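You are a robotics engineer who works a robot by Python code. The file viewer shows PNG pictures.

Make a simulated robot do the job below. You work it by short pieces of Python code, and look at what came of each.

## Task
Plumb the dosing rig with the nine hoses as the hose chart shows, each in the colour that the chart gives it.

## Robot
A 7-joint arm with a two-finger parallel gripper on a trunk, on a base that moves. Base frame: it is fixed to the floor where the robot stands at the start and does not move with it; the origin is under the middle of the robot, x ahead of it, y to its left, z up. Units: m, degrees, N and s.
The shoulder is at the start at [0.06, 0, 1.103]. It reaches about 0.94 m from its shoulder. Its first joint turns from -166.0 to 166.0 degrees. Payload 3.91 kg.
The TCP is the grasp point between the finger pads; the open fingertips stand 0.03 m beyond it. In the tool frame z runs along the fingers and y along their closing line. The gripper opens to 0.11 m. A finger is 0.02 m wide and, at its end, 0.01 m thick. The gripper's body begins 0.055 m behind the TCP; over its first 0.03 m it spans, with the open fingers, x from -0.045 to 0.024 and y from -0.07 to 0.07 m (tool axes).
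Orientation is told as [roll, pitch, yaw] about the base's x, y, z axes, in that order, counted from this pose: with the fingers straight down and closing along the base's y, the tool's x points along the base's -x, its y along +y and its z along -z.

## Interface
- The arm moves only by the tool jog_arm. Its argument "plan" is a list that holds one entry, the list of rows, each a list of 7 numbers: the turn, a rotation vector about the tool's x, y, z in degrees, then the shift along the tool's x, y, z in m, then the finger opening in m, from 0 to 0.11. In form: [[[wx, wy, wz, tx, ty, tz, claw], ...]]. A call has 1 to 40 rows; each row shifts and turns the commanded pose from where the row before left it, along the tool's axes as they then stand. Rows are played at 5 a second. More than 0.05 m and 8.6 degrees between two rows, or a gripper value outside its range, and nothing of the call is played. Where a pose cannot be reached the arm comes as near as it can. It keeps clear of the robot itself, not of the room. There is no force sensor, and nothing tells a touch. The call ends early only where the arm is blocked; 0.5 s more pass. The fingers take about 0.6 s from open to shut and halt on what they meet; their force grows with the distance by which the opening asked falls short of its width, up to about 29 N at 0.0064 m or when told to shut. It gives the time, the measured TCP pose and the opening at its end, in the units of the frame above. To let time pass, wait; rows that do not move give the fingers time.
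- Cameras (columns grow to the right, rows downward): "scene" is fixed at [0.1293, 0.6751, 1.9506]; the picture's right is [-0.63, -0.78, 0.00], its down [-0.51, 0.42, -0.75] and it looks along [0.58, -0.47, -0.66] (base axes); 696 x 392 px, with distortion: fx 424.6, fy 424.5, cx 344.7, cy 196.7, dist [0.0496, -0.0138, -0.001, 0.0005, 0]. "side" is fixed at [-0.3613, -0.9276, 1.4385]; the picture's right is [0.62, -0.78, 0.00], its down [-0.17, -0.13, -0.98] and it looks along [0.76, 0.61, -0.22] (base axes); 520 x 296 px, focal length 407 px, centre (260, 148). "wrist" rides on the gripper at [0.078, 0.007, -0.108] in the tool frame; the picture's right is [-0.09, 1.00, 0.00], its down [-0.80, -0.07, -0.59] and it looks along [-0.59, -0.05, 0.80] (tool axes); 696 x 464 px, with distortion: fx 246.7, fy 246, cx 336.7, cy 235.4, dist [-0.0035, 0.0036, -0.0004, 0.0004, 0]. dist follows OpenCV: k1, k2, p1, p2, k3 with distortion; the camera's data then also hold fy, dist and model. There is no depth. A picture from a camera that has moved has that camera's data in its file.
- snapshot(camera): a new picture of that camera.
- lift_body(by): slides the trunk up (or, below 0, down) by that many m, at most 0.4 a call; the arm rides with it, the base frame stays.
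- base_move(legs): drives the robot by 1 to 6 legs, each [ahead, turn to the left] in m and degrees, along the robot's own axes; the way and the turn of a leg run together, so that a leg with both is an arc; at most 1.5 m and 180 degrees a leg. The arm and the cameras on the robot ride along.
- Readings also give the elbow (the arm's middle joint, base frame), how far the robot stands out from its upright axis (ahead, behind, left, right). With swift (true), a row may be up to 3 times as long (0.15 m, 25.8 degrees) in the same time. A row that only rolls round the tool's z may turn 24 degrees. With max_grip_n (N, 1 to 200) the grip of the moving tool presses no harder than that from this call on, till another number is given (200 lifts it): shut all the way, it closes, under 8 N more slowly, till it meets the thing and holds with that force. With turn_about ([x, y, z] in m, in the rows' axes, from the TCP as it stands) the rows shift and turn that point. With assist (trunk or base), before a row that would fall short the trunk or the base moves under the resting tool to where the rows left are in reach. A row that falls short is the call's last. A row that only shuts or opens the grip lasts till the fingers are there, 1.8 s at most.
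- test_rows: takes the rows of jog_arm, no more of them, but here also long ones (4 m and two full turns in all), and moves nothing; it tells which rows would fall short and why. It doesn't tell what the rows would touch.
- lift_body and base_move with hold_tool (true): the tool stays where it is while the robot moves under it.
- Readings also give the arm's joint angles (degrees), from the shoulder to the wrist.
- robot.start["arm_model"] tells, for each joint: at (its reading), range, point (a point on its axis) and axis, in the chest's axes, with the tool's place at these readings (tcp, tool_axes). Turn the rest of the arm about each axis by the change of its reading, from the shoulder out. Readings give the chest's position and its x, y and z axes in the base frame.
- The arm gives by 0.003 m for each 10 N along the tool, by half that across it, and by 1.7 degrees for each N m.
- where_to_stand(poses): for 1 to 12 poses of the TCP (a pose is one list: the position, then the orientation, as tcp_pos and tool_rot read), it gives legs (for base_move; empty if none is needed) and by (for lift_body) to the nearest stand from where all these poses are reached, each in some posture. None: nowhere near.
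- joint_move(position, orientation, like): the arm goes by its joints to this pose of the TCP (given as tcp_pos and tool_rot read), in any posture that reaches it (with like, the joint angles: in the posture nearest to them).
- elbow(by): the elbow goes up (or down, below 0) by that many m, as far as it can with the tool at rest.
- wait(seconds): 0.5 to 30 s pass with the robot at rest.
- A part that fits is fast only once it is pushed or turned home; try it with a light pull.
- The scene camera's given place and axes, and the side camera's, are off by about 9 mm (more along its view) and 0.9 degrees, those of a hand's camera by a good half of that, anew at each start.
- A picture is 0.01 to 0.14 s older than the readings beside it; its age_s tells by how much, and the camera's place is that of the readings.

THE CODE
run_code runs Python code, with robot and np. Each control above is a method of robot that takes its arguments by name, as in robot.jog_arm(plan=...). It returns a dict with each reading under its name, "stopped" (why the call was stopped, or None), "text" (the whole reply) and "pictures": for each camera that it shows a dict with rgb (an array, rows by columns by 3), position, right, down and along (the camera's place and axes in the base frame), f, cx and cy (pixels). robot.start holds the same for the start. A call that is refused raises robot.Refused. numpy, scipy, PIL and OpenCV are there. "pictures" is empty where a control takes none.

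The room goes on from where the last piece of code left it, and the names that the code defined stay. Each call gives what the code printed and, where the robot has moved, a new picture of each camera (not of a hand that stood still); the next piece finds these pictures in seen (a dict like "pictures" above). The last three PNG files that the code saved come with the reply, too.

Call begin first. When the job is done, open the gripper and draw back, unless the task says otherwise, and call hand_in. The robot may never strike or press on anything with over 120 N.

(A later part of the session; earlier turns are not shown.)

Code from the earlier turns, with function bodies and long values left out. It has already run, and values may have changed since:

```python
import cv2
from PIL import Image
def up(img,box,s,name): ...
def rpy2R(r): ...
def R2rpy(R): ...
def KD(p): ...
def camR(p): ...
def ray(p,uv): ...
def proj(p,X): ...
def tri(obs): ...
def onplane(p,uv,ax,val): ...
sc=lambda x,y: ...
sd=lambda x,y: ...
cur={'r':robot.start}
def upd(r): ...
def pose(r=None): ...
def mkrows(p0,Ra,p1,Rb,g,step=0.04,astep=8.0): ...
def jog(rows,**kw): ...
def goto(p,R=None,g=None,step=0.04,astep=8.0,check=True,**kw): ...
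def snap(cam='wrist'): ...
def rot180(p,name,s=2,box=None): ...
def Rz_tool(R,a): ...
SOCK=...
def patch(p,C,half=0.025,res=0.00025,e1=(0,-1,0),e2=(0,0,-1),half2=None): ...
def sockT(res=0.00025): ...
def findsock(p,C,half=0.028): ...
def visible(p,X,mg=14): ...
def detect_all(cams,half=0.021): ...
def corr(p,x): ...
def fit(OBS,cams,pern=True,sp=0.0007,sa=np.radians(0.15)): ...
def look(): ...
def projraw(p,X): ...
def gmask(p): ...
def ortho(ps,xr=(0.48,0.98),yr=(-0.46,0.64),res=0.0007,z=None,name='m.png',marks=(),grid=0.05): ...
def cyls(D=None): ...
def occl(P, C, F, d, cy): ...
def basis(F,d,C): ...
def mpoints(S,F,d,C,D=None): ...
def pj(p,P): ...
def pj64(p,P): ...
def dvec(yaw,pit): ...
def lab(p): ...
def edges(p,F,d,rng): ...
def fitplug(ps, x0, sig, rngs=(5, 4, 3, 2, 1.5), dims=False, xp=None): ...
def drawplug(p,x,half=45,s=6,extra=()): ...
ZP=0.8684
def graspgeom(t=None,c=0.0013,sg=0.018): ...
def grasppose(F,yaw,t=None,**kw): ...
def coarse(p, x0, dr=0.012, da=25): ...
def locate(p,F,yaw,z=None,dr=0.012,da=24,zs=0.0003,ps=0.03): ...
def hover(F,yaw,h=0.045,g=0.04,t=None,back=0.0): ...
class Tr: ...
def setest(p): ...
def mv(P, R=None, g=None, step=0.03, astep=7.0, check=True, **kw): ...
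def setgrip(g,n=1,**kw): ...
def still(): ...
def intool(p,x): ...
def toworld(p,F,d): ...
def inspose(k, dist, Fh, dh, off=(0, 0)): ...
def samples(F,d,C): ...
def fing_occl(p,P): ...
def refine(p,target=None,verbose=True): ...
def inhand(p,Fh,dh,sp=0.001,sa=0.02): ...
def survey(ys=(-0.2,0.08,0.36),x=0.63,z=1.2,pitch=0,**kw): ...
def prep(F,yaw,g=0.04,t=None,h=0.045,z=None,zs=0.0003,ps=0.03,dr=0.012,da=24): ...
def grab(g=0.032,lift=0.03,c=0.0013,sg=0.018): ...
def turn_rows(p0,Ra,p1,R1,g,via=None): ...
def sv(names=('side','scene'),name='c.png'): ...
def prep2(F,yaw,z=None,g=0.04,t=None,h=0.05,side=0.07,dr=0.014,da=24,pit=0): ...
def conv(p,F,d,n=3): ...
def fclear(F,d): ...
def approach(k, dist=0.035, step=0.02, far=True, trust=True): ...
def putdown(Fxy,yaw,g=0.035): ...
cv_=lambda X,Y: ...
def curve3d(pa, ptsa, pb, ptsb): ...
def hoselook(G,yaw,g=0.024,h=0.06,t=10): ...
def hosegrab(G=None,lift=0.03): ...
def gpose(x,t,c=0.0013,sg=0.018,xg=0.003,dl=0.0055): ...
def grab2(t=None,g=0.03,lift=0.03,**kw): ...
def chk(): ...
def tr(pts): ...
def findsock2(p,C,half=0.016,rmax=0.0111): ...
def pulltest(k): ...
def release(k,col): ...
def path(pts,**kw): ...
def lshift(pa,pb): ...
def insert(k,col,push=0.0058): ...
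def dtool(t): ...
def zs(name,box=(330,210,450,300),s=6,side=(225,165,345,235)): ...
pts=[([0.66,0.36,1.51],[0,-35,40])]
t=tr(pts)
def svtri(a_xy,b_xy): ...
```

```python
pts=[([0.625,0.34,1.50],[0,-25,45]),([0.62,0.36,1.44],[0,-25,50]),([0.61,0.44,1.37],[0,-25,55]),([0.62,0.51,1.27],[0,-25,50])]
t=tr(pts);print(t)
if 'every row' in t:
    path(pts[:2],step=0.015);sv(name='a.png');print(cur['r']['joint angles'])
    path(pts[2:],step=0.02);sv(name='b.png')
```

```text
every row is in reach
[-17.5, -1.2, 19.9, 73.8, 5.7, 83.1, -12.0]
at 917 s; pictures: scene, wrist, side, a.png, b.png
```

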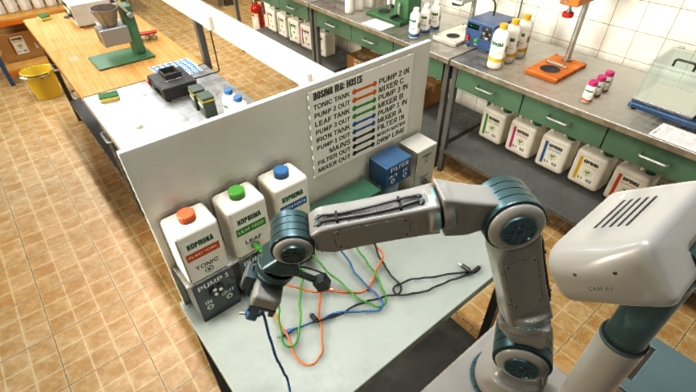

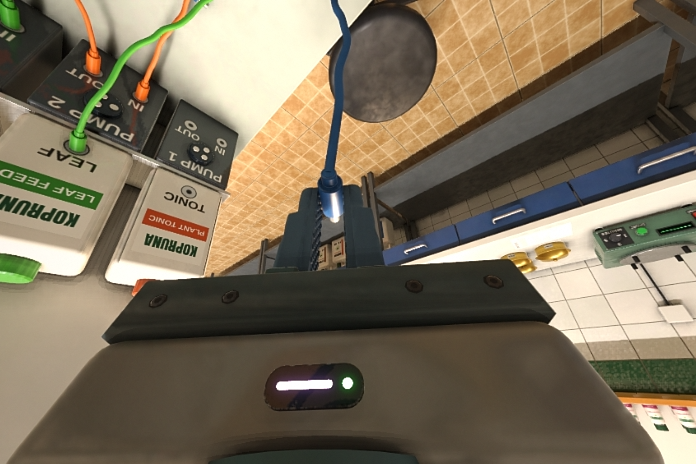

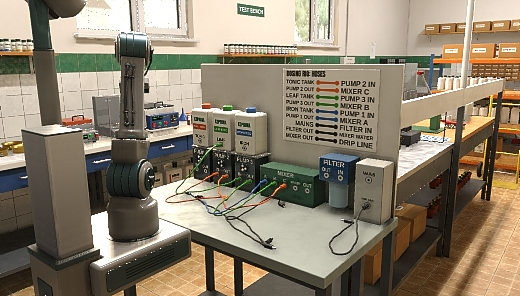

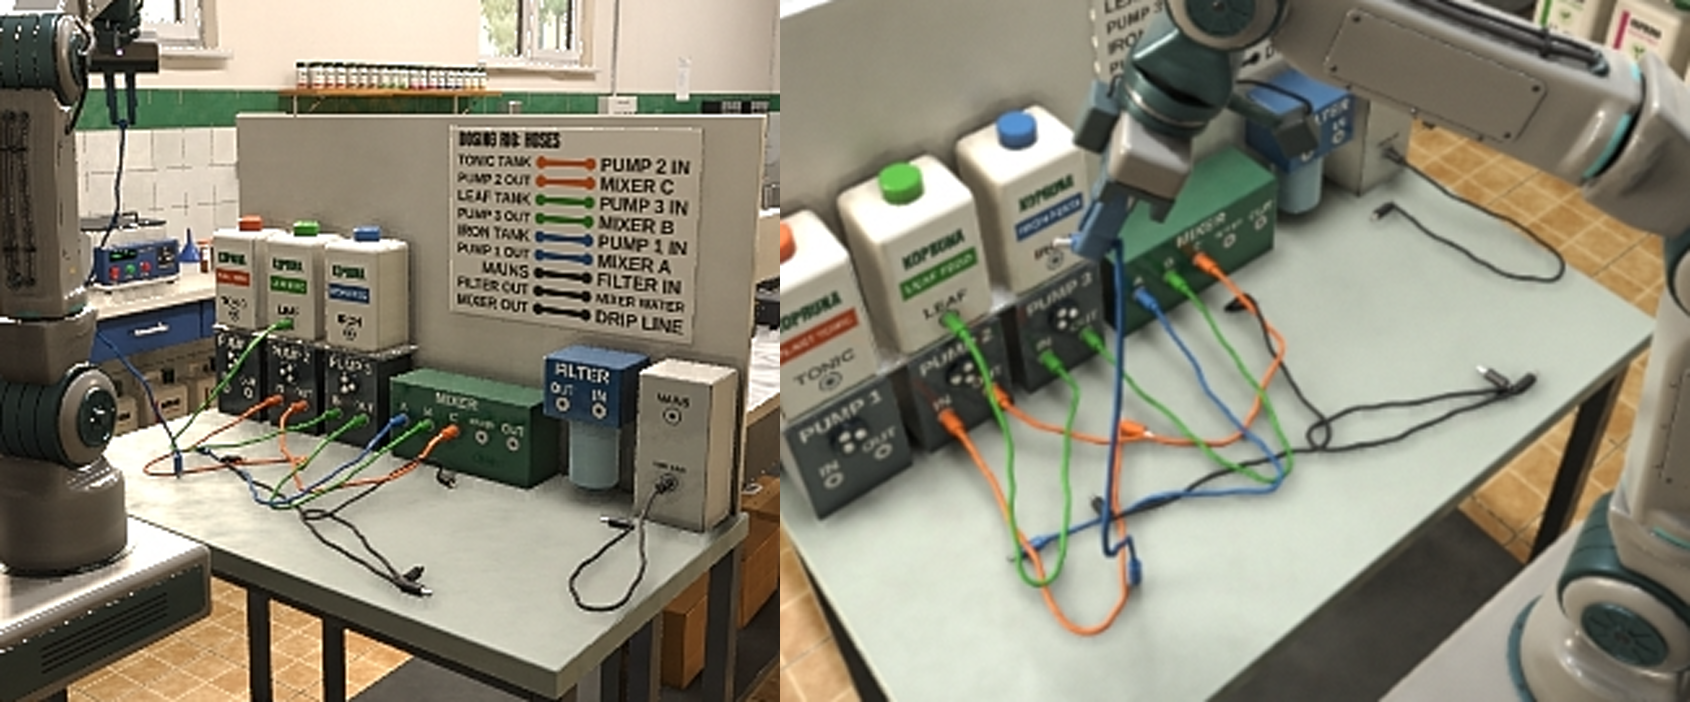

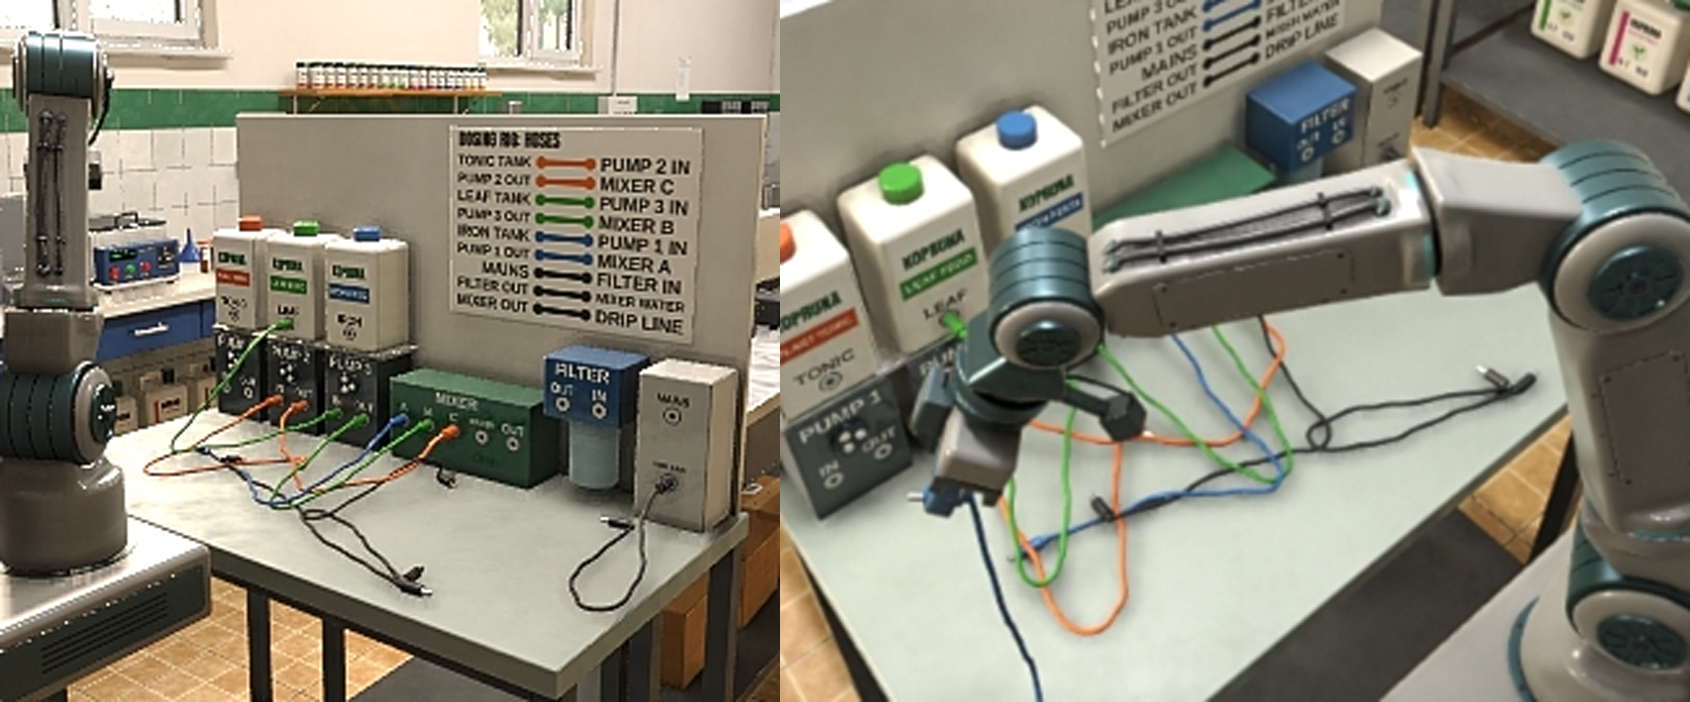

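```python
pts=[([0.62,0.51,1.27],[0,15,50])]
t=tr(pts);print(t)
if 'every row' in t:
    path(pts,step=0.015);p=still();ortho([p],(0.40,0.98),(0.1,0.75),0.0007,name='a.png')
```

```text
every row is in reach
at 921 s; pictures: scene, wrist, side, a.png
```

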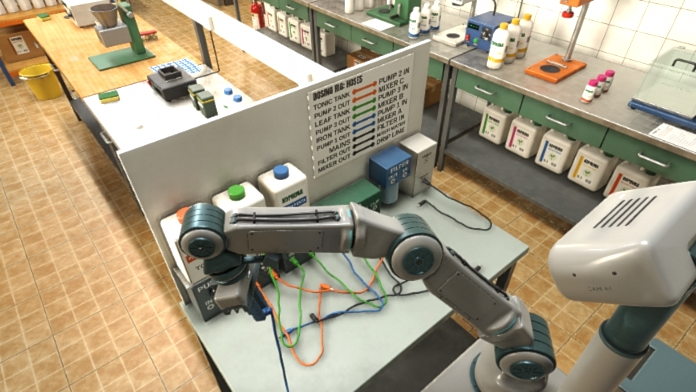

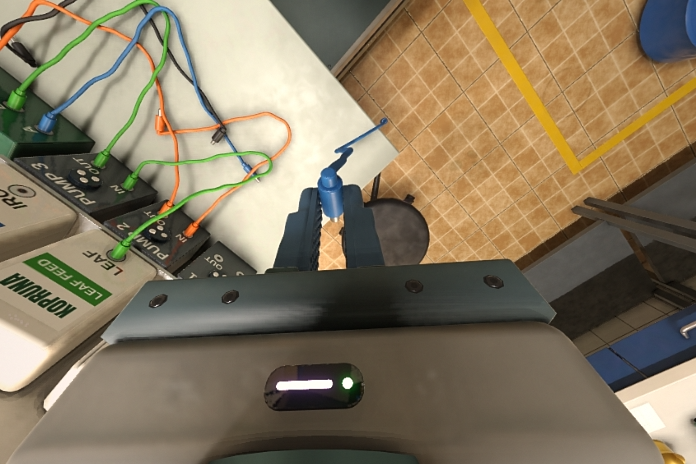

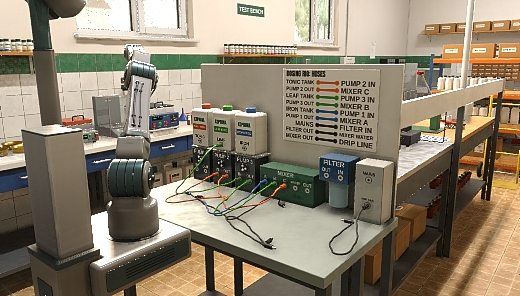

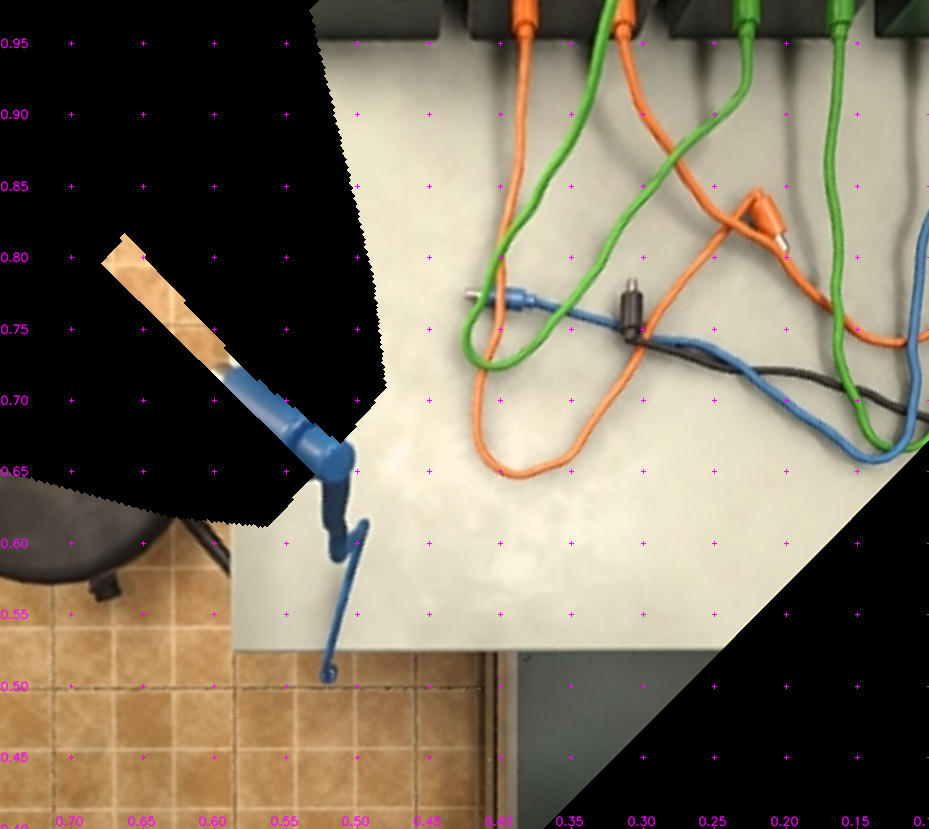

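```python
pts=[([0.64,0.50,1.32],[0,-15,45]),([0.70,0.48,1.40],[0,-28,35]),([0.74,0.42,1.50],[0,-40,25])]
t=tr(pts);print(t)
if 'every row' in t:
    path(pts[:2],step=0.012);chk();sv(name='a.png')
    path(pts[2:],step=0.015);chk();sv(name='b.png')
```

```text
every row is in reach
dev [-0.5 -0.1  0.3] gap 0.0133
 inhand [-11.7   0.4  36.2] tilt 24.3 yaw -0.1 q 0.86 n 44
dev [-1.4 -0.3  0.6] gap 0.0133
 inhand [-11.6   0.5  36.1] tilt 24.7 yaw 0.0 q 0.77 n 42
at 928 s; pictures: scene, wrist, side, a.png, b.png
```

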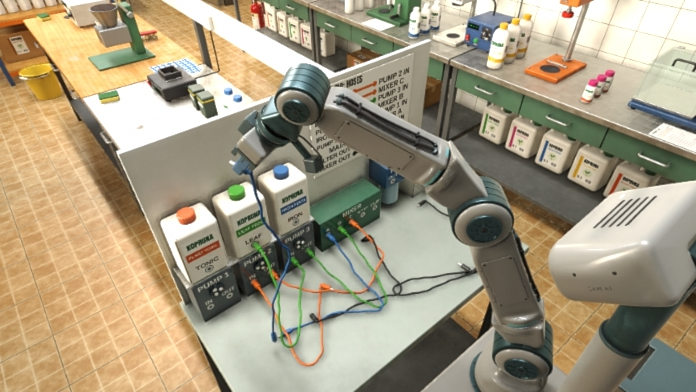

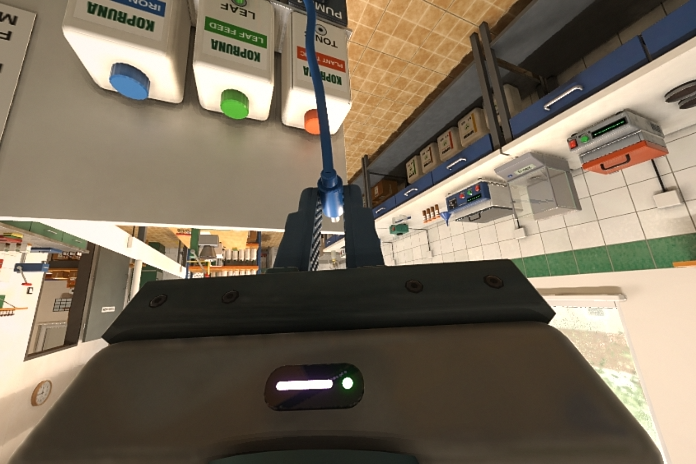

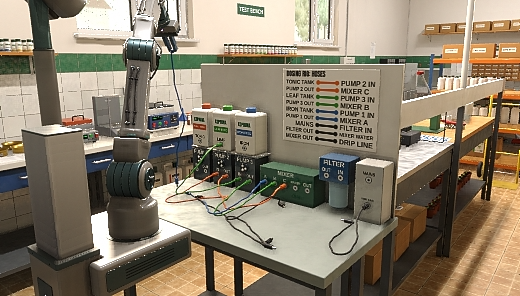

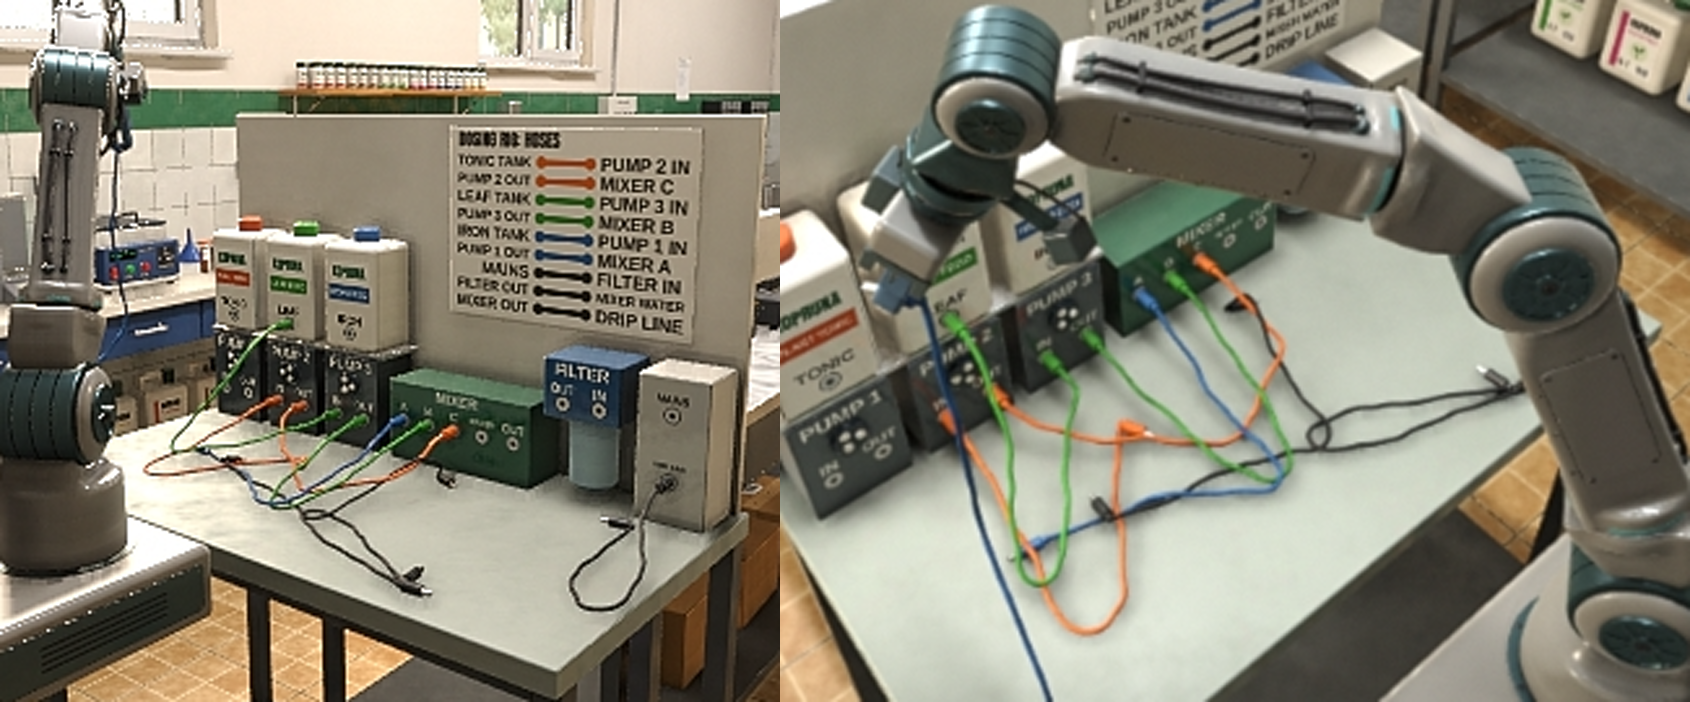

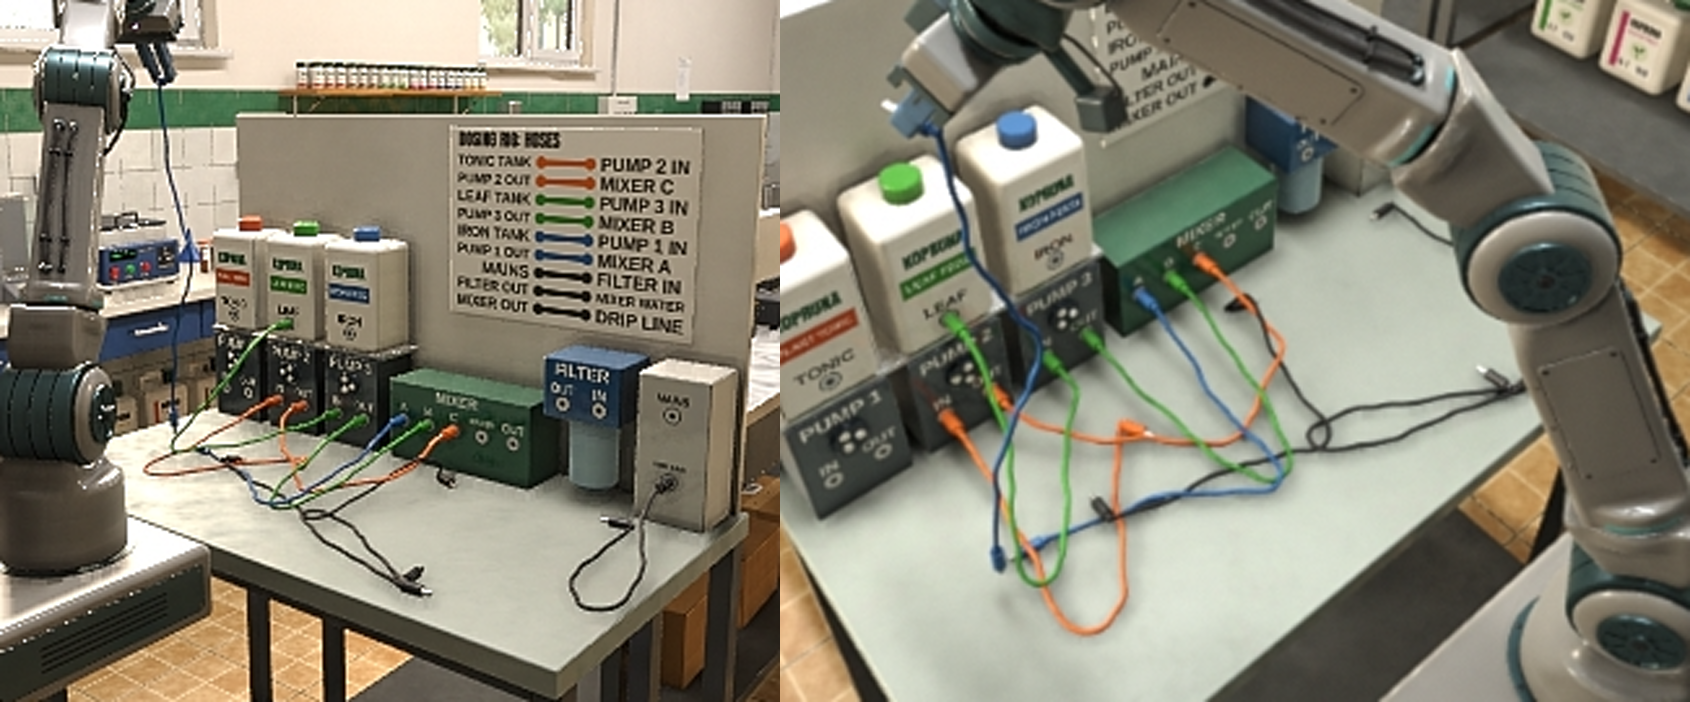

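```python
pts=[([0.73,0.40,1.56],[0,-42,22]),([0.76,0.15,1.57],[0,-48,5]),([0.79,-0.16,1.55],[0,-48,-10])]
t=tr(pts);print(t)
if 'every row' in t:
    path(pts,step=0.025);robot.wait(seconds=1.5);sv(name='a.png')
    path([([0.79,-0.16,1.42],[0,-40,-10])],step=0.015);sv(name='b.png')
```

```text
would fall short: row 1 (row 1: the arm is stretched; short by 0.005 m and 0.0 degrees; another posture of the arm reaches the last pose; with assist the robot looks for a place from which the rows are in reach)
at 929 s; pictures: scene, wrist, side
```

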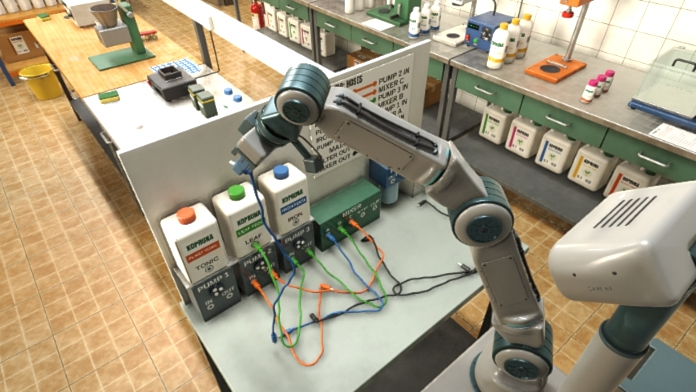

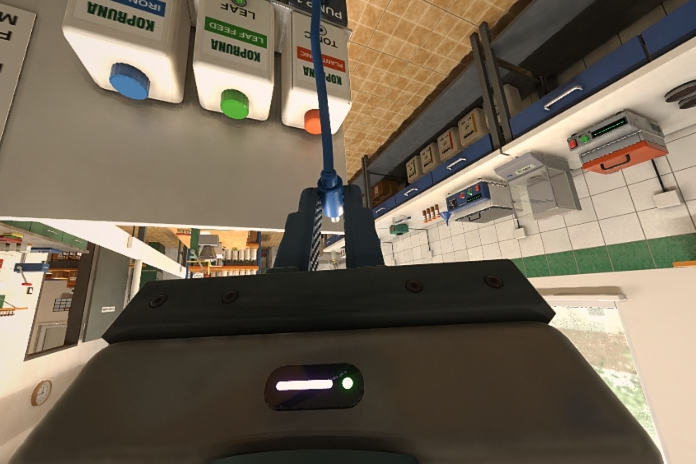

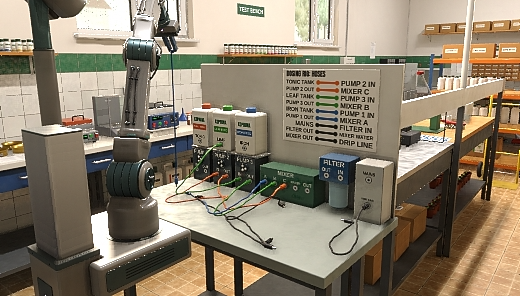

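```python
pts=[([0.70,0.39,1.55],[0,-45,25]),([0.75,0.15,1.56],[0,-48,5]),([0.79,-0.16,1.53],[0,-48,-10])]
t=tr(pts);print(t)
if 'every row' in t:
    path(pts,step=0.025);robot.wait(seconds=1.5);sv(name='a.png')
    path([([0.79,-0.16,1.40],[0,-40,-10])],step=0.015);sv(name='b.png')
```

```text
every row is in reach
at 940 s; pictures: scene, wrist, side, a.png, b.png
```

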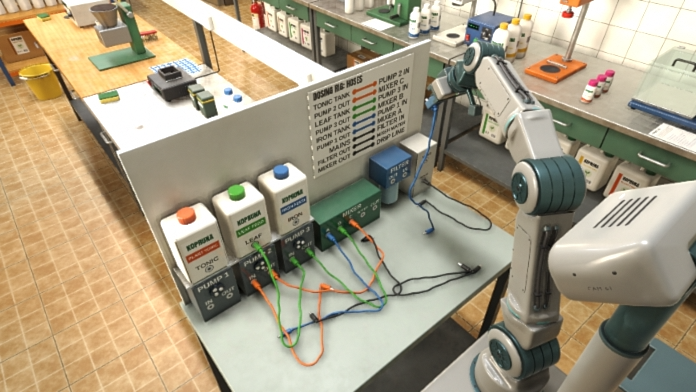

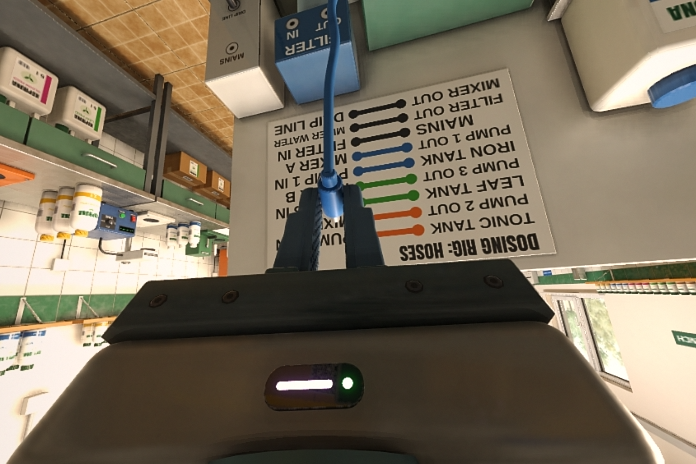

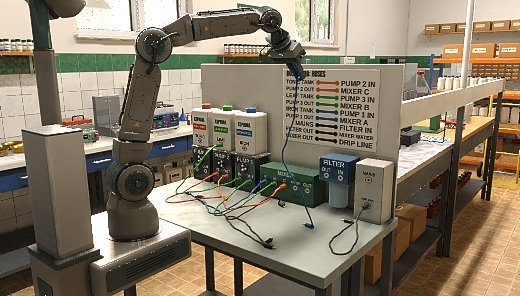

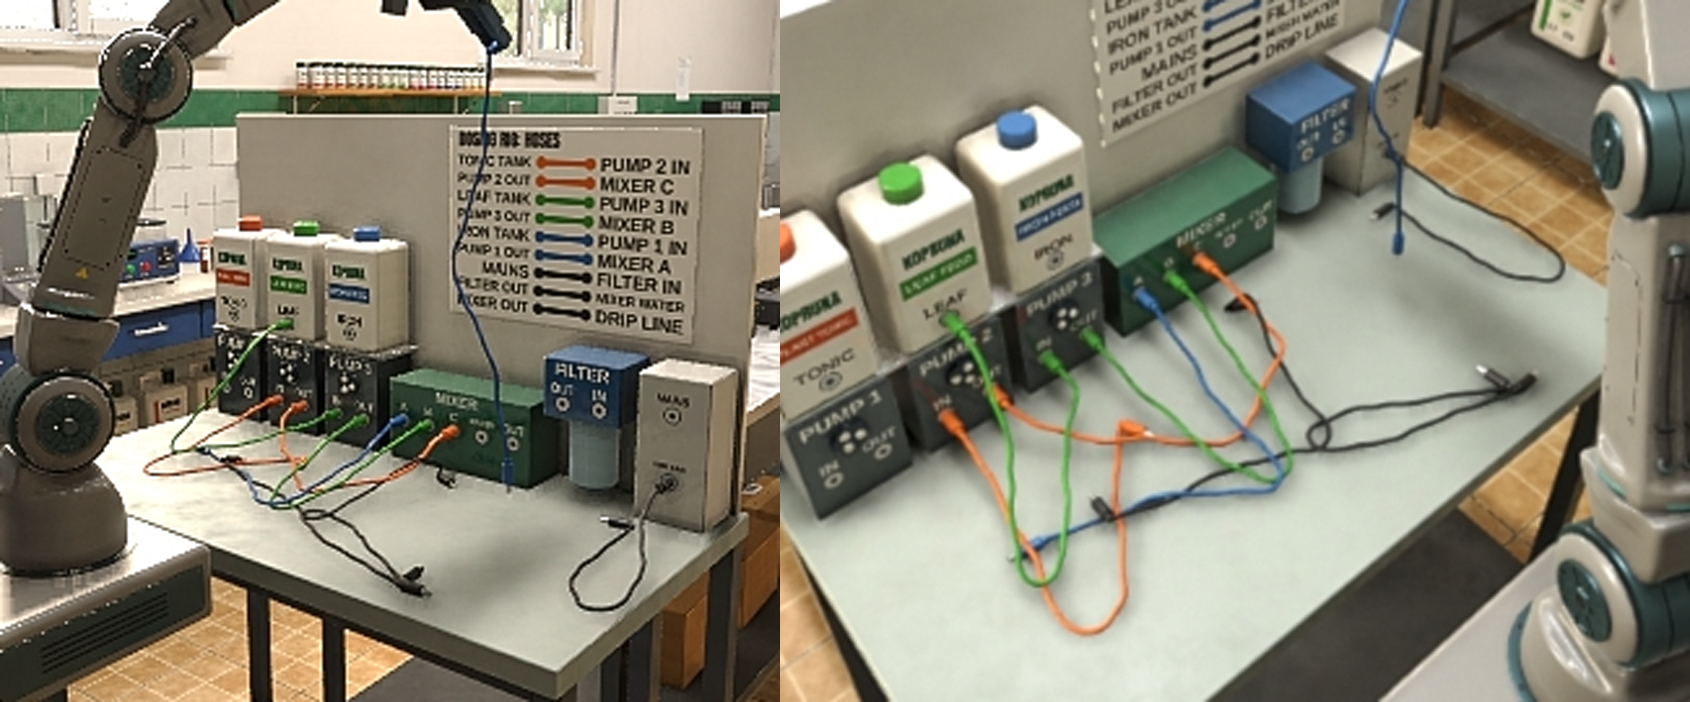

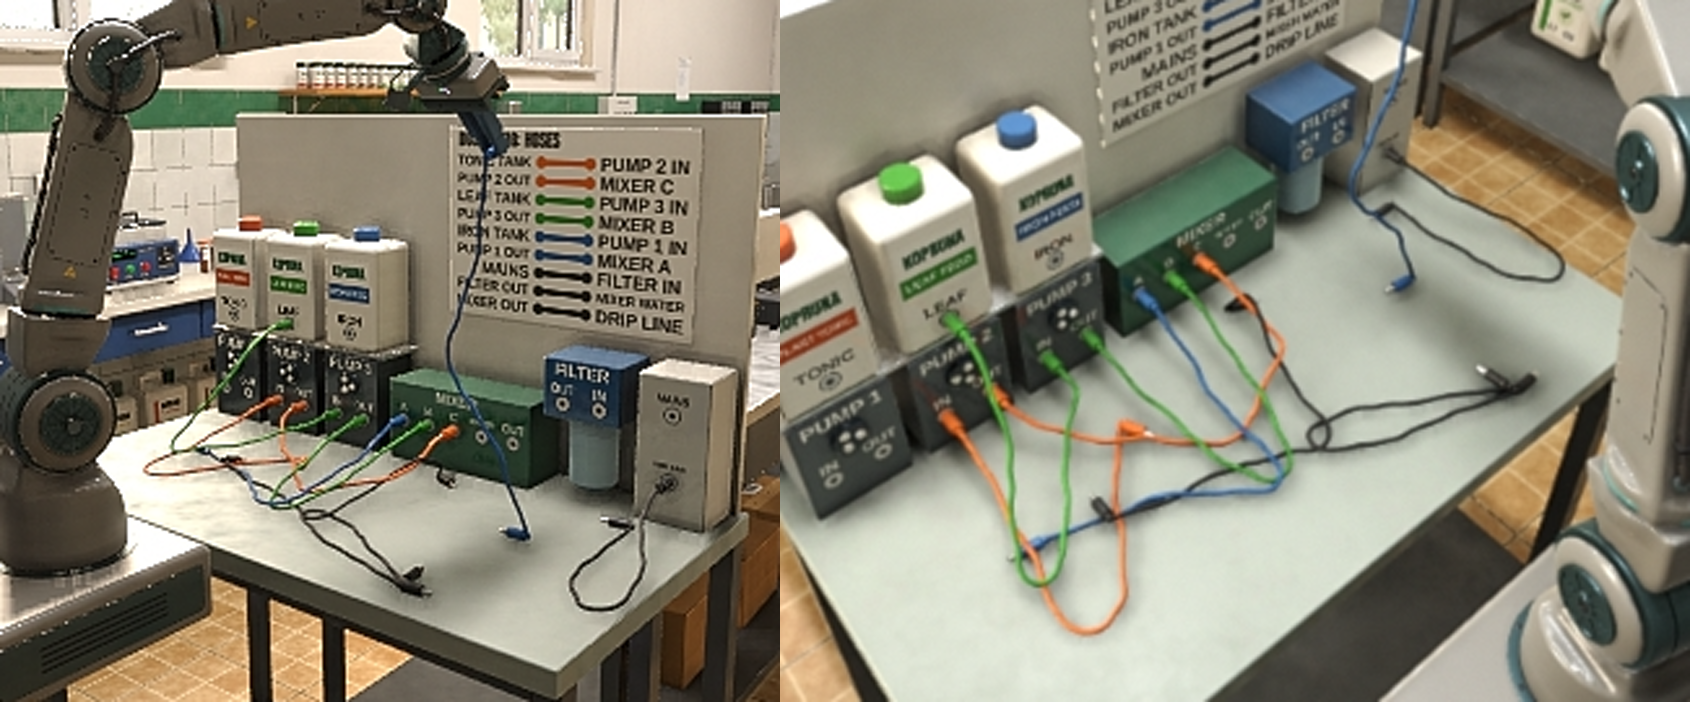

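```python
pts=[([0.74,-0.13,1.28],[0,-30,-10]),([0.72,-0.12,1.16],[0,-26,-15])]
t=tr(pts);print(t)
if 'every row' in t:
    path(pts[:1],step=0.02);sv(name='a.png')
    path(pts[1:],step=0.02);sv(name='b.png')
```

```text
every row is in reach
at 944 s; pictures: scene, wrist, side, a.png, b.png
```

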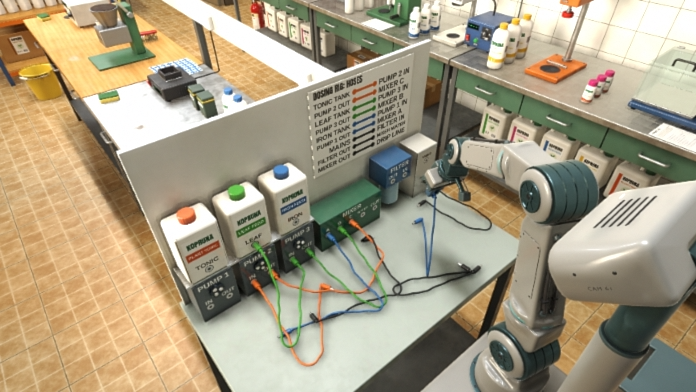

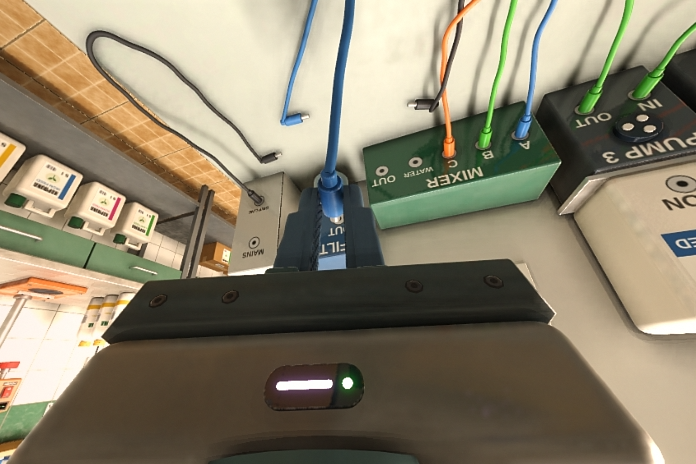

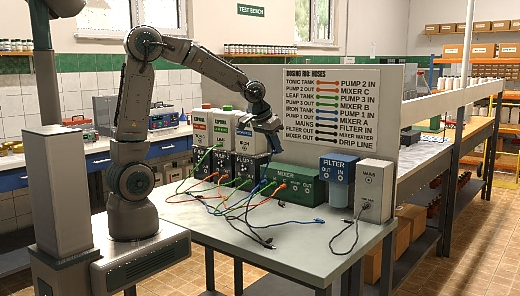

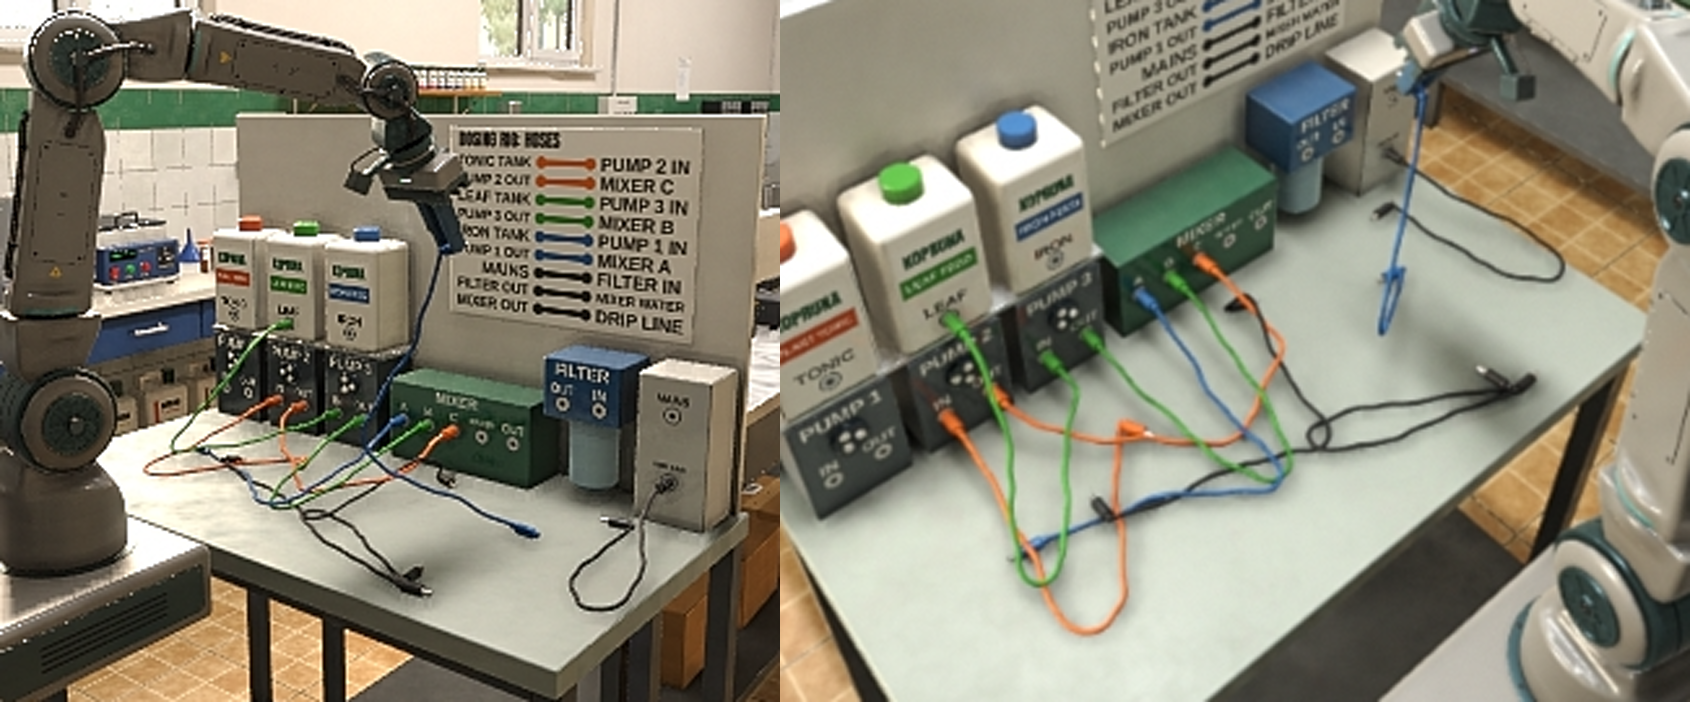

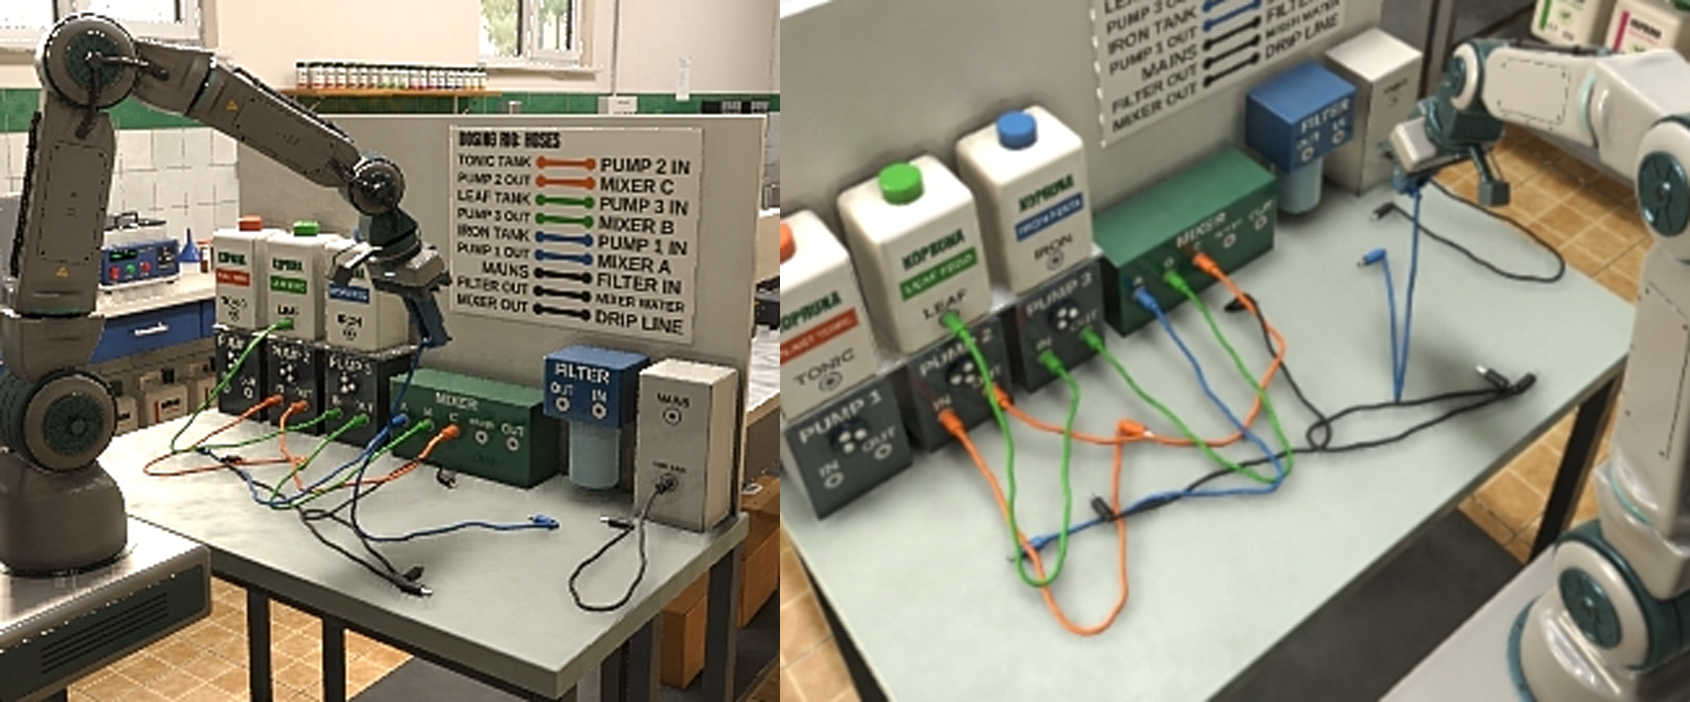

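```python
path([([0.80,-0.11,1.03],[0,-25,-10])],step=0.02)
putdown([0.885,-0.11],-8)
goto([0.80,-0.10,1.12],[0,-10,0],g=0.11)
ps=survey(x=0.68)
```

```text
at 961 s; pictures: scene, wrist, side, m.png
```

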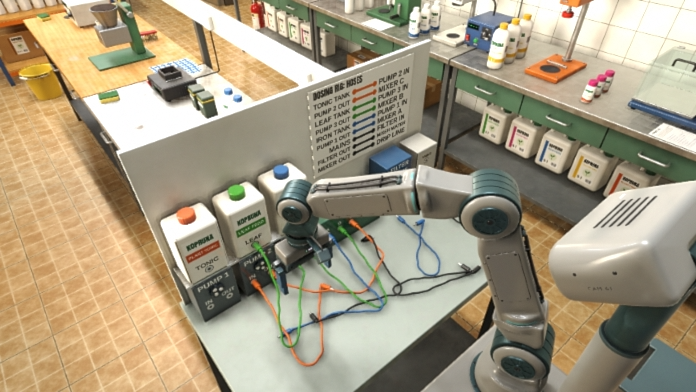

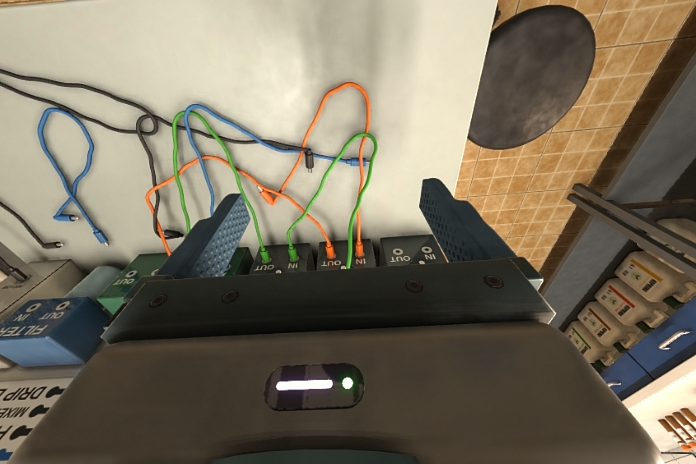

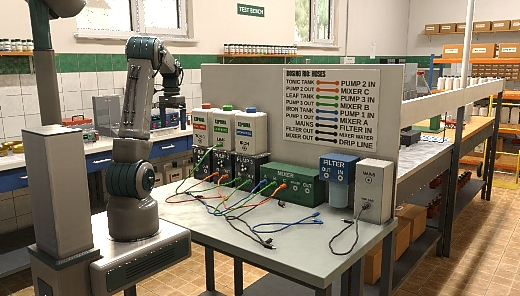

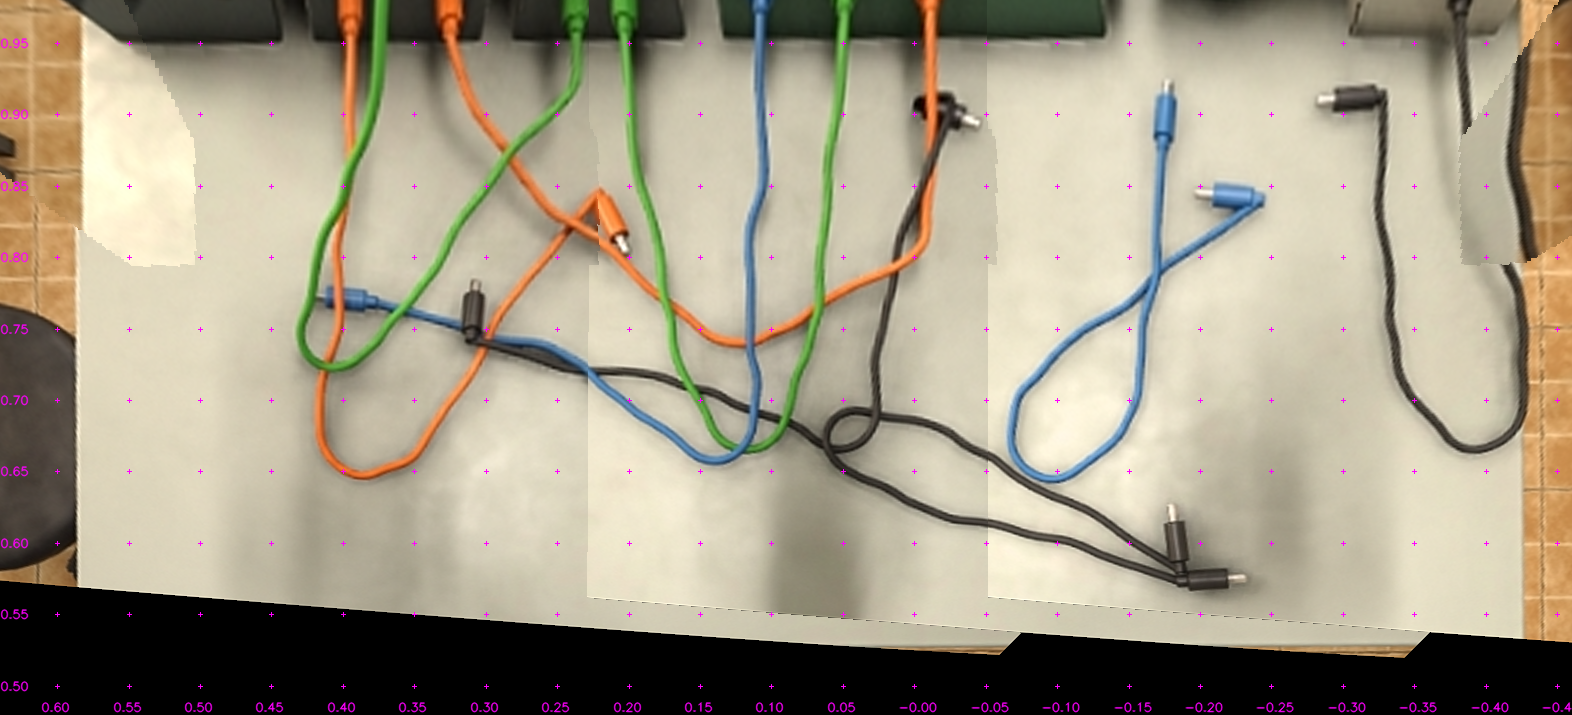

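```python
goto([0.72,0.36,1.12],[0,-15,45],g=0.03)
R=rpy2R([0,-22,85])
goto([0.70,0.38,1.03],R);pa=still();setest(pa)
mv([0.77,0.38,1.03],R);pb=still();setest(pb)
ims=[]
for p in (pa,pb):
    ims.append(cv2.resize(p['rgb'][0:200,200:460],None,fx=3.2,fy=3.2,interpolation=cv2.INTER_CUBIC))
Image.fromarray(np.hstack(ims)).save('a.png')
x1=coarse(pb,np.array([0.772,0.412,ZP,np.radians(85),0]),0.012,20)
x2,q,n=fitplug([pa,pb],x1,[.01,.01,.002,.3,.05],rngs=(4,3,2,1.5));print(x2[:3],np.degrees(x2[3:]),q,n)
Image.fromarray(np.hstack([drawplug(pa,x2,60,5),drawplug(pb,x2,60,5)])).save('b.png');sv()
```

```text
[0.7732 0.401  0.8673] [69.9835 -6.1545] 0.36558762192726135 120
at 967 s; pictures: scene, wrist, side, a.png, b.png, c.png
```

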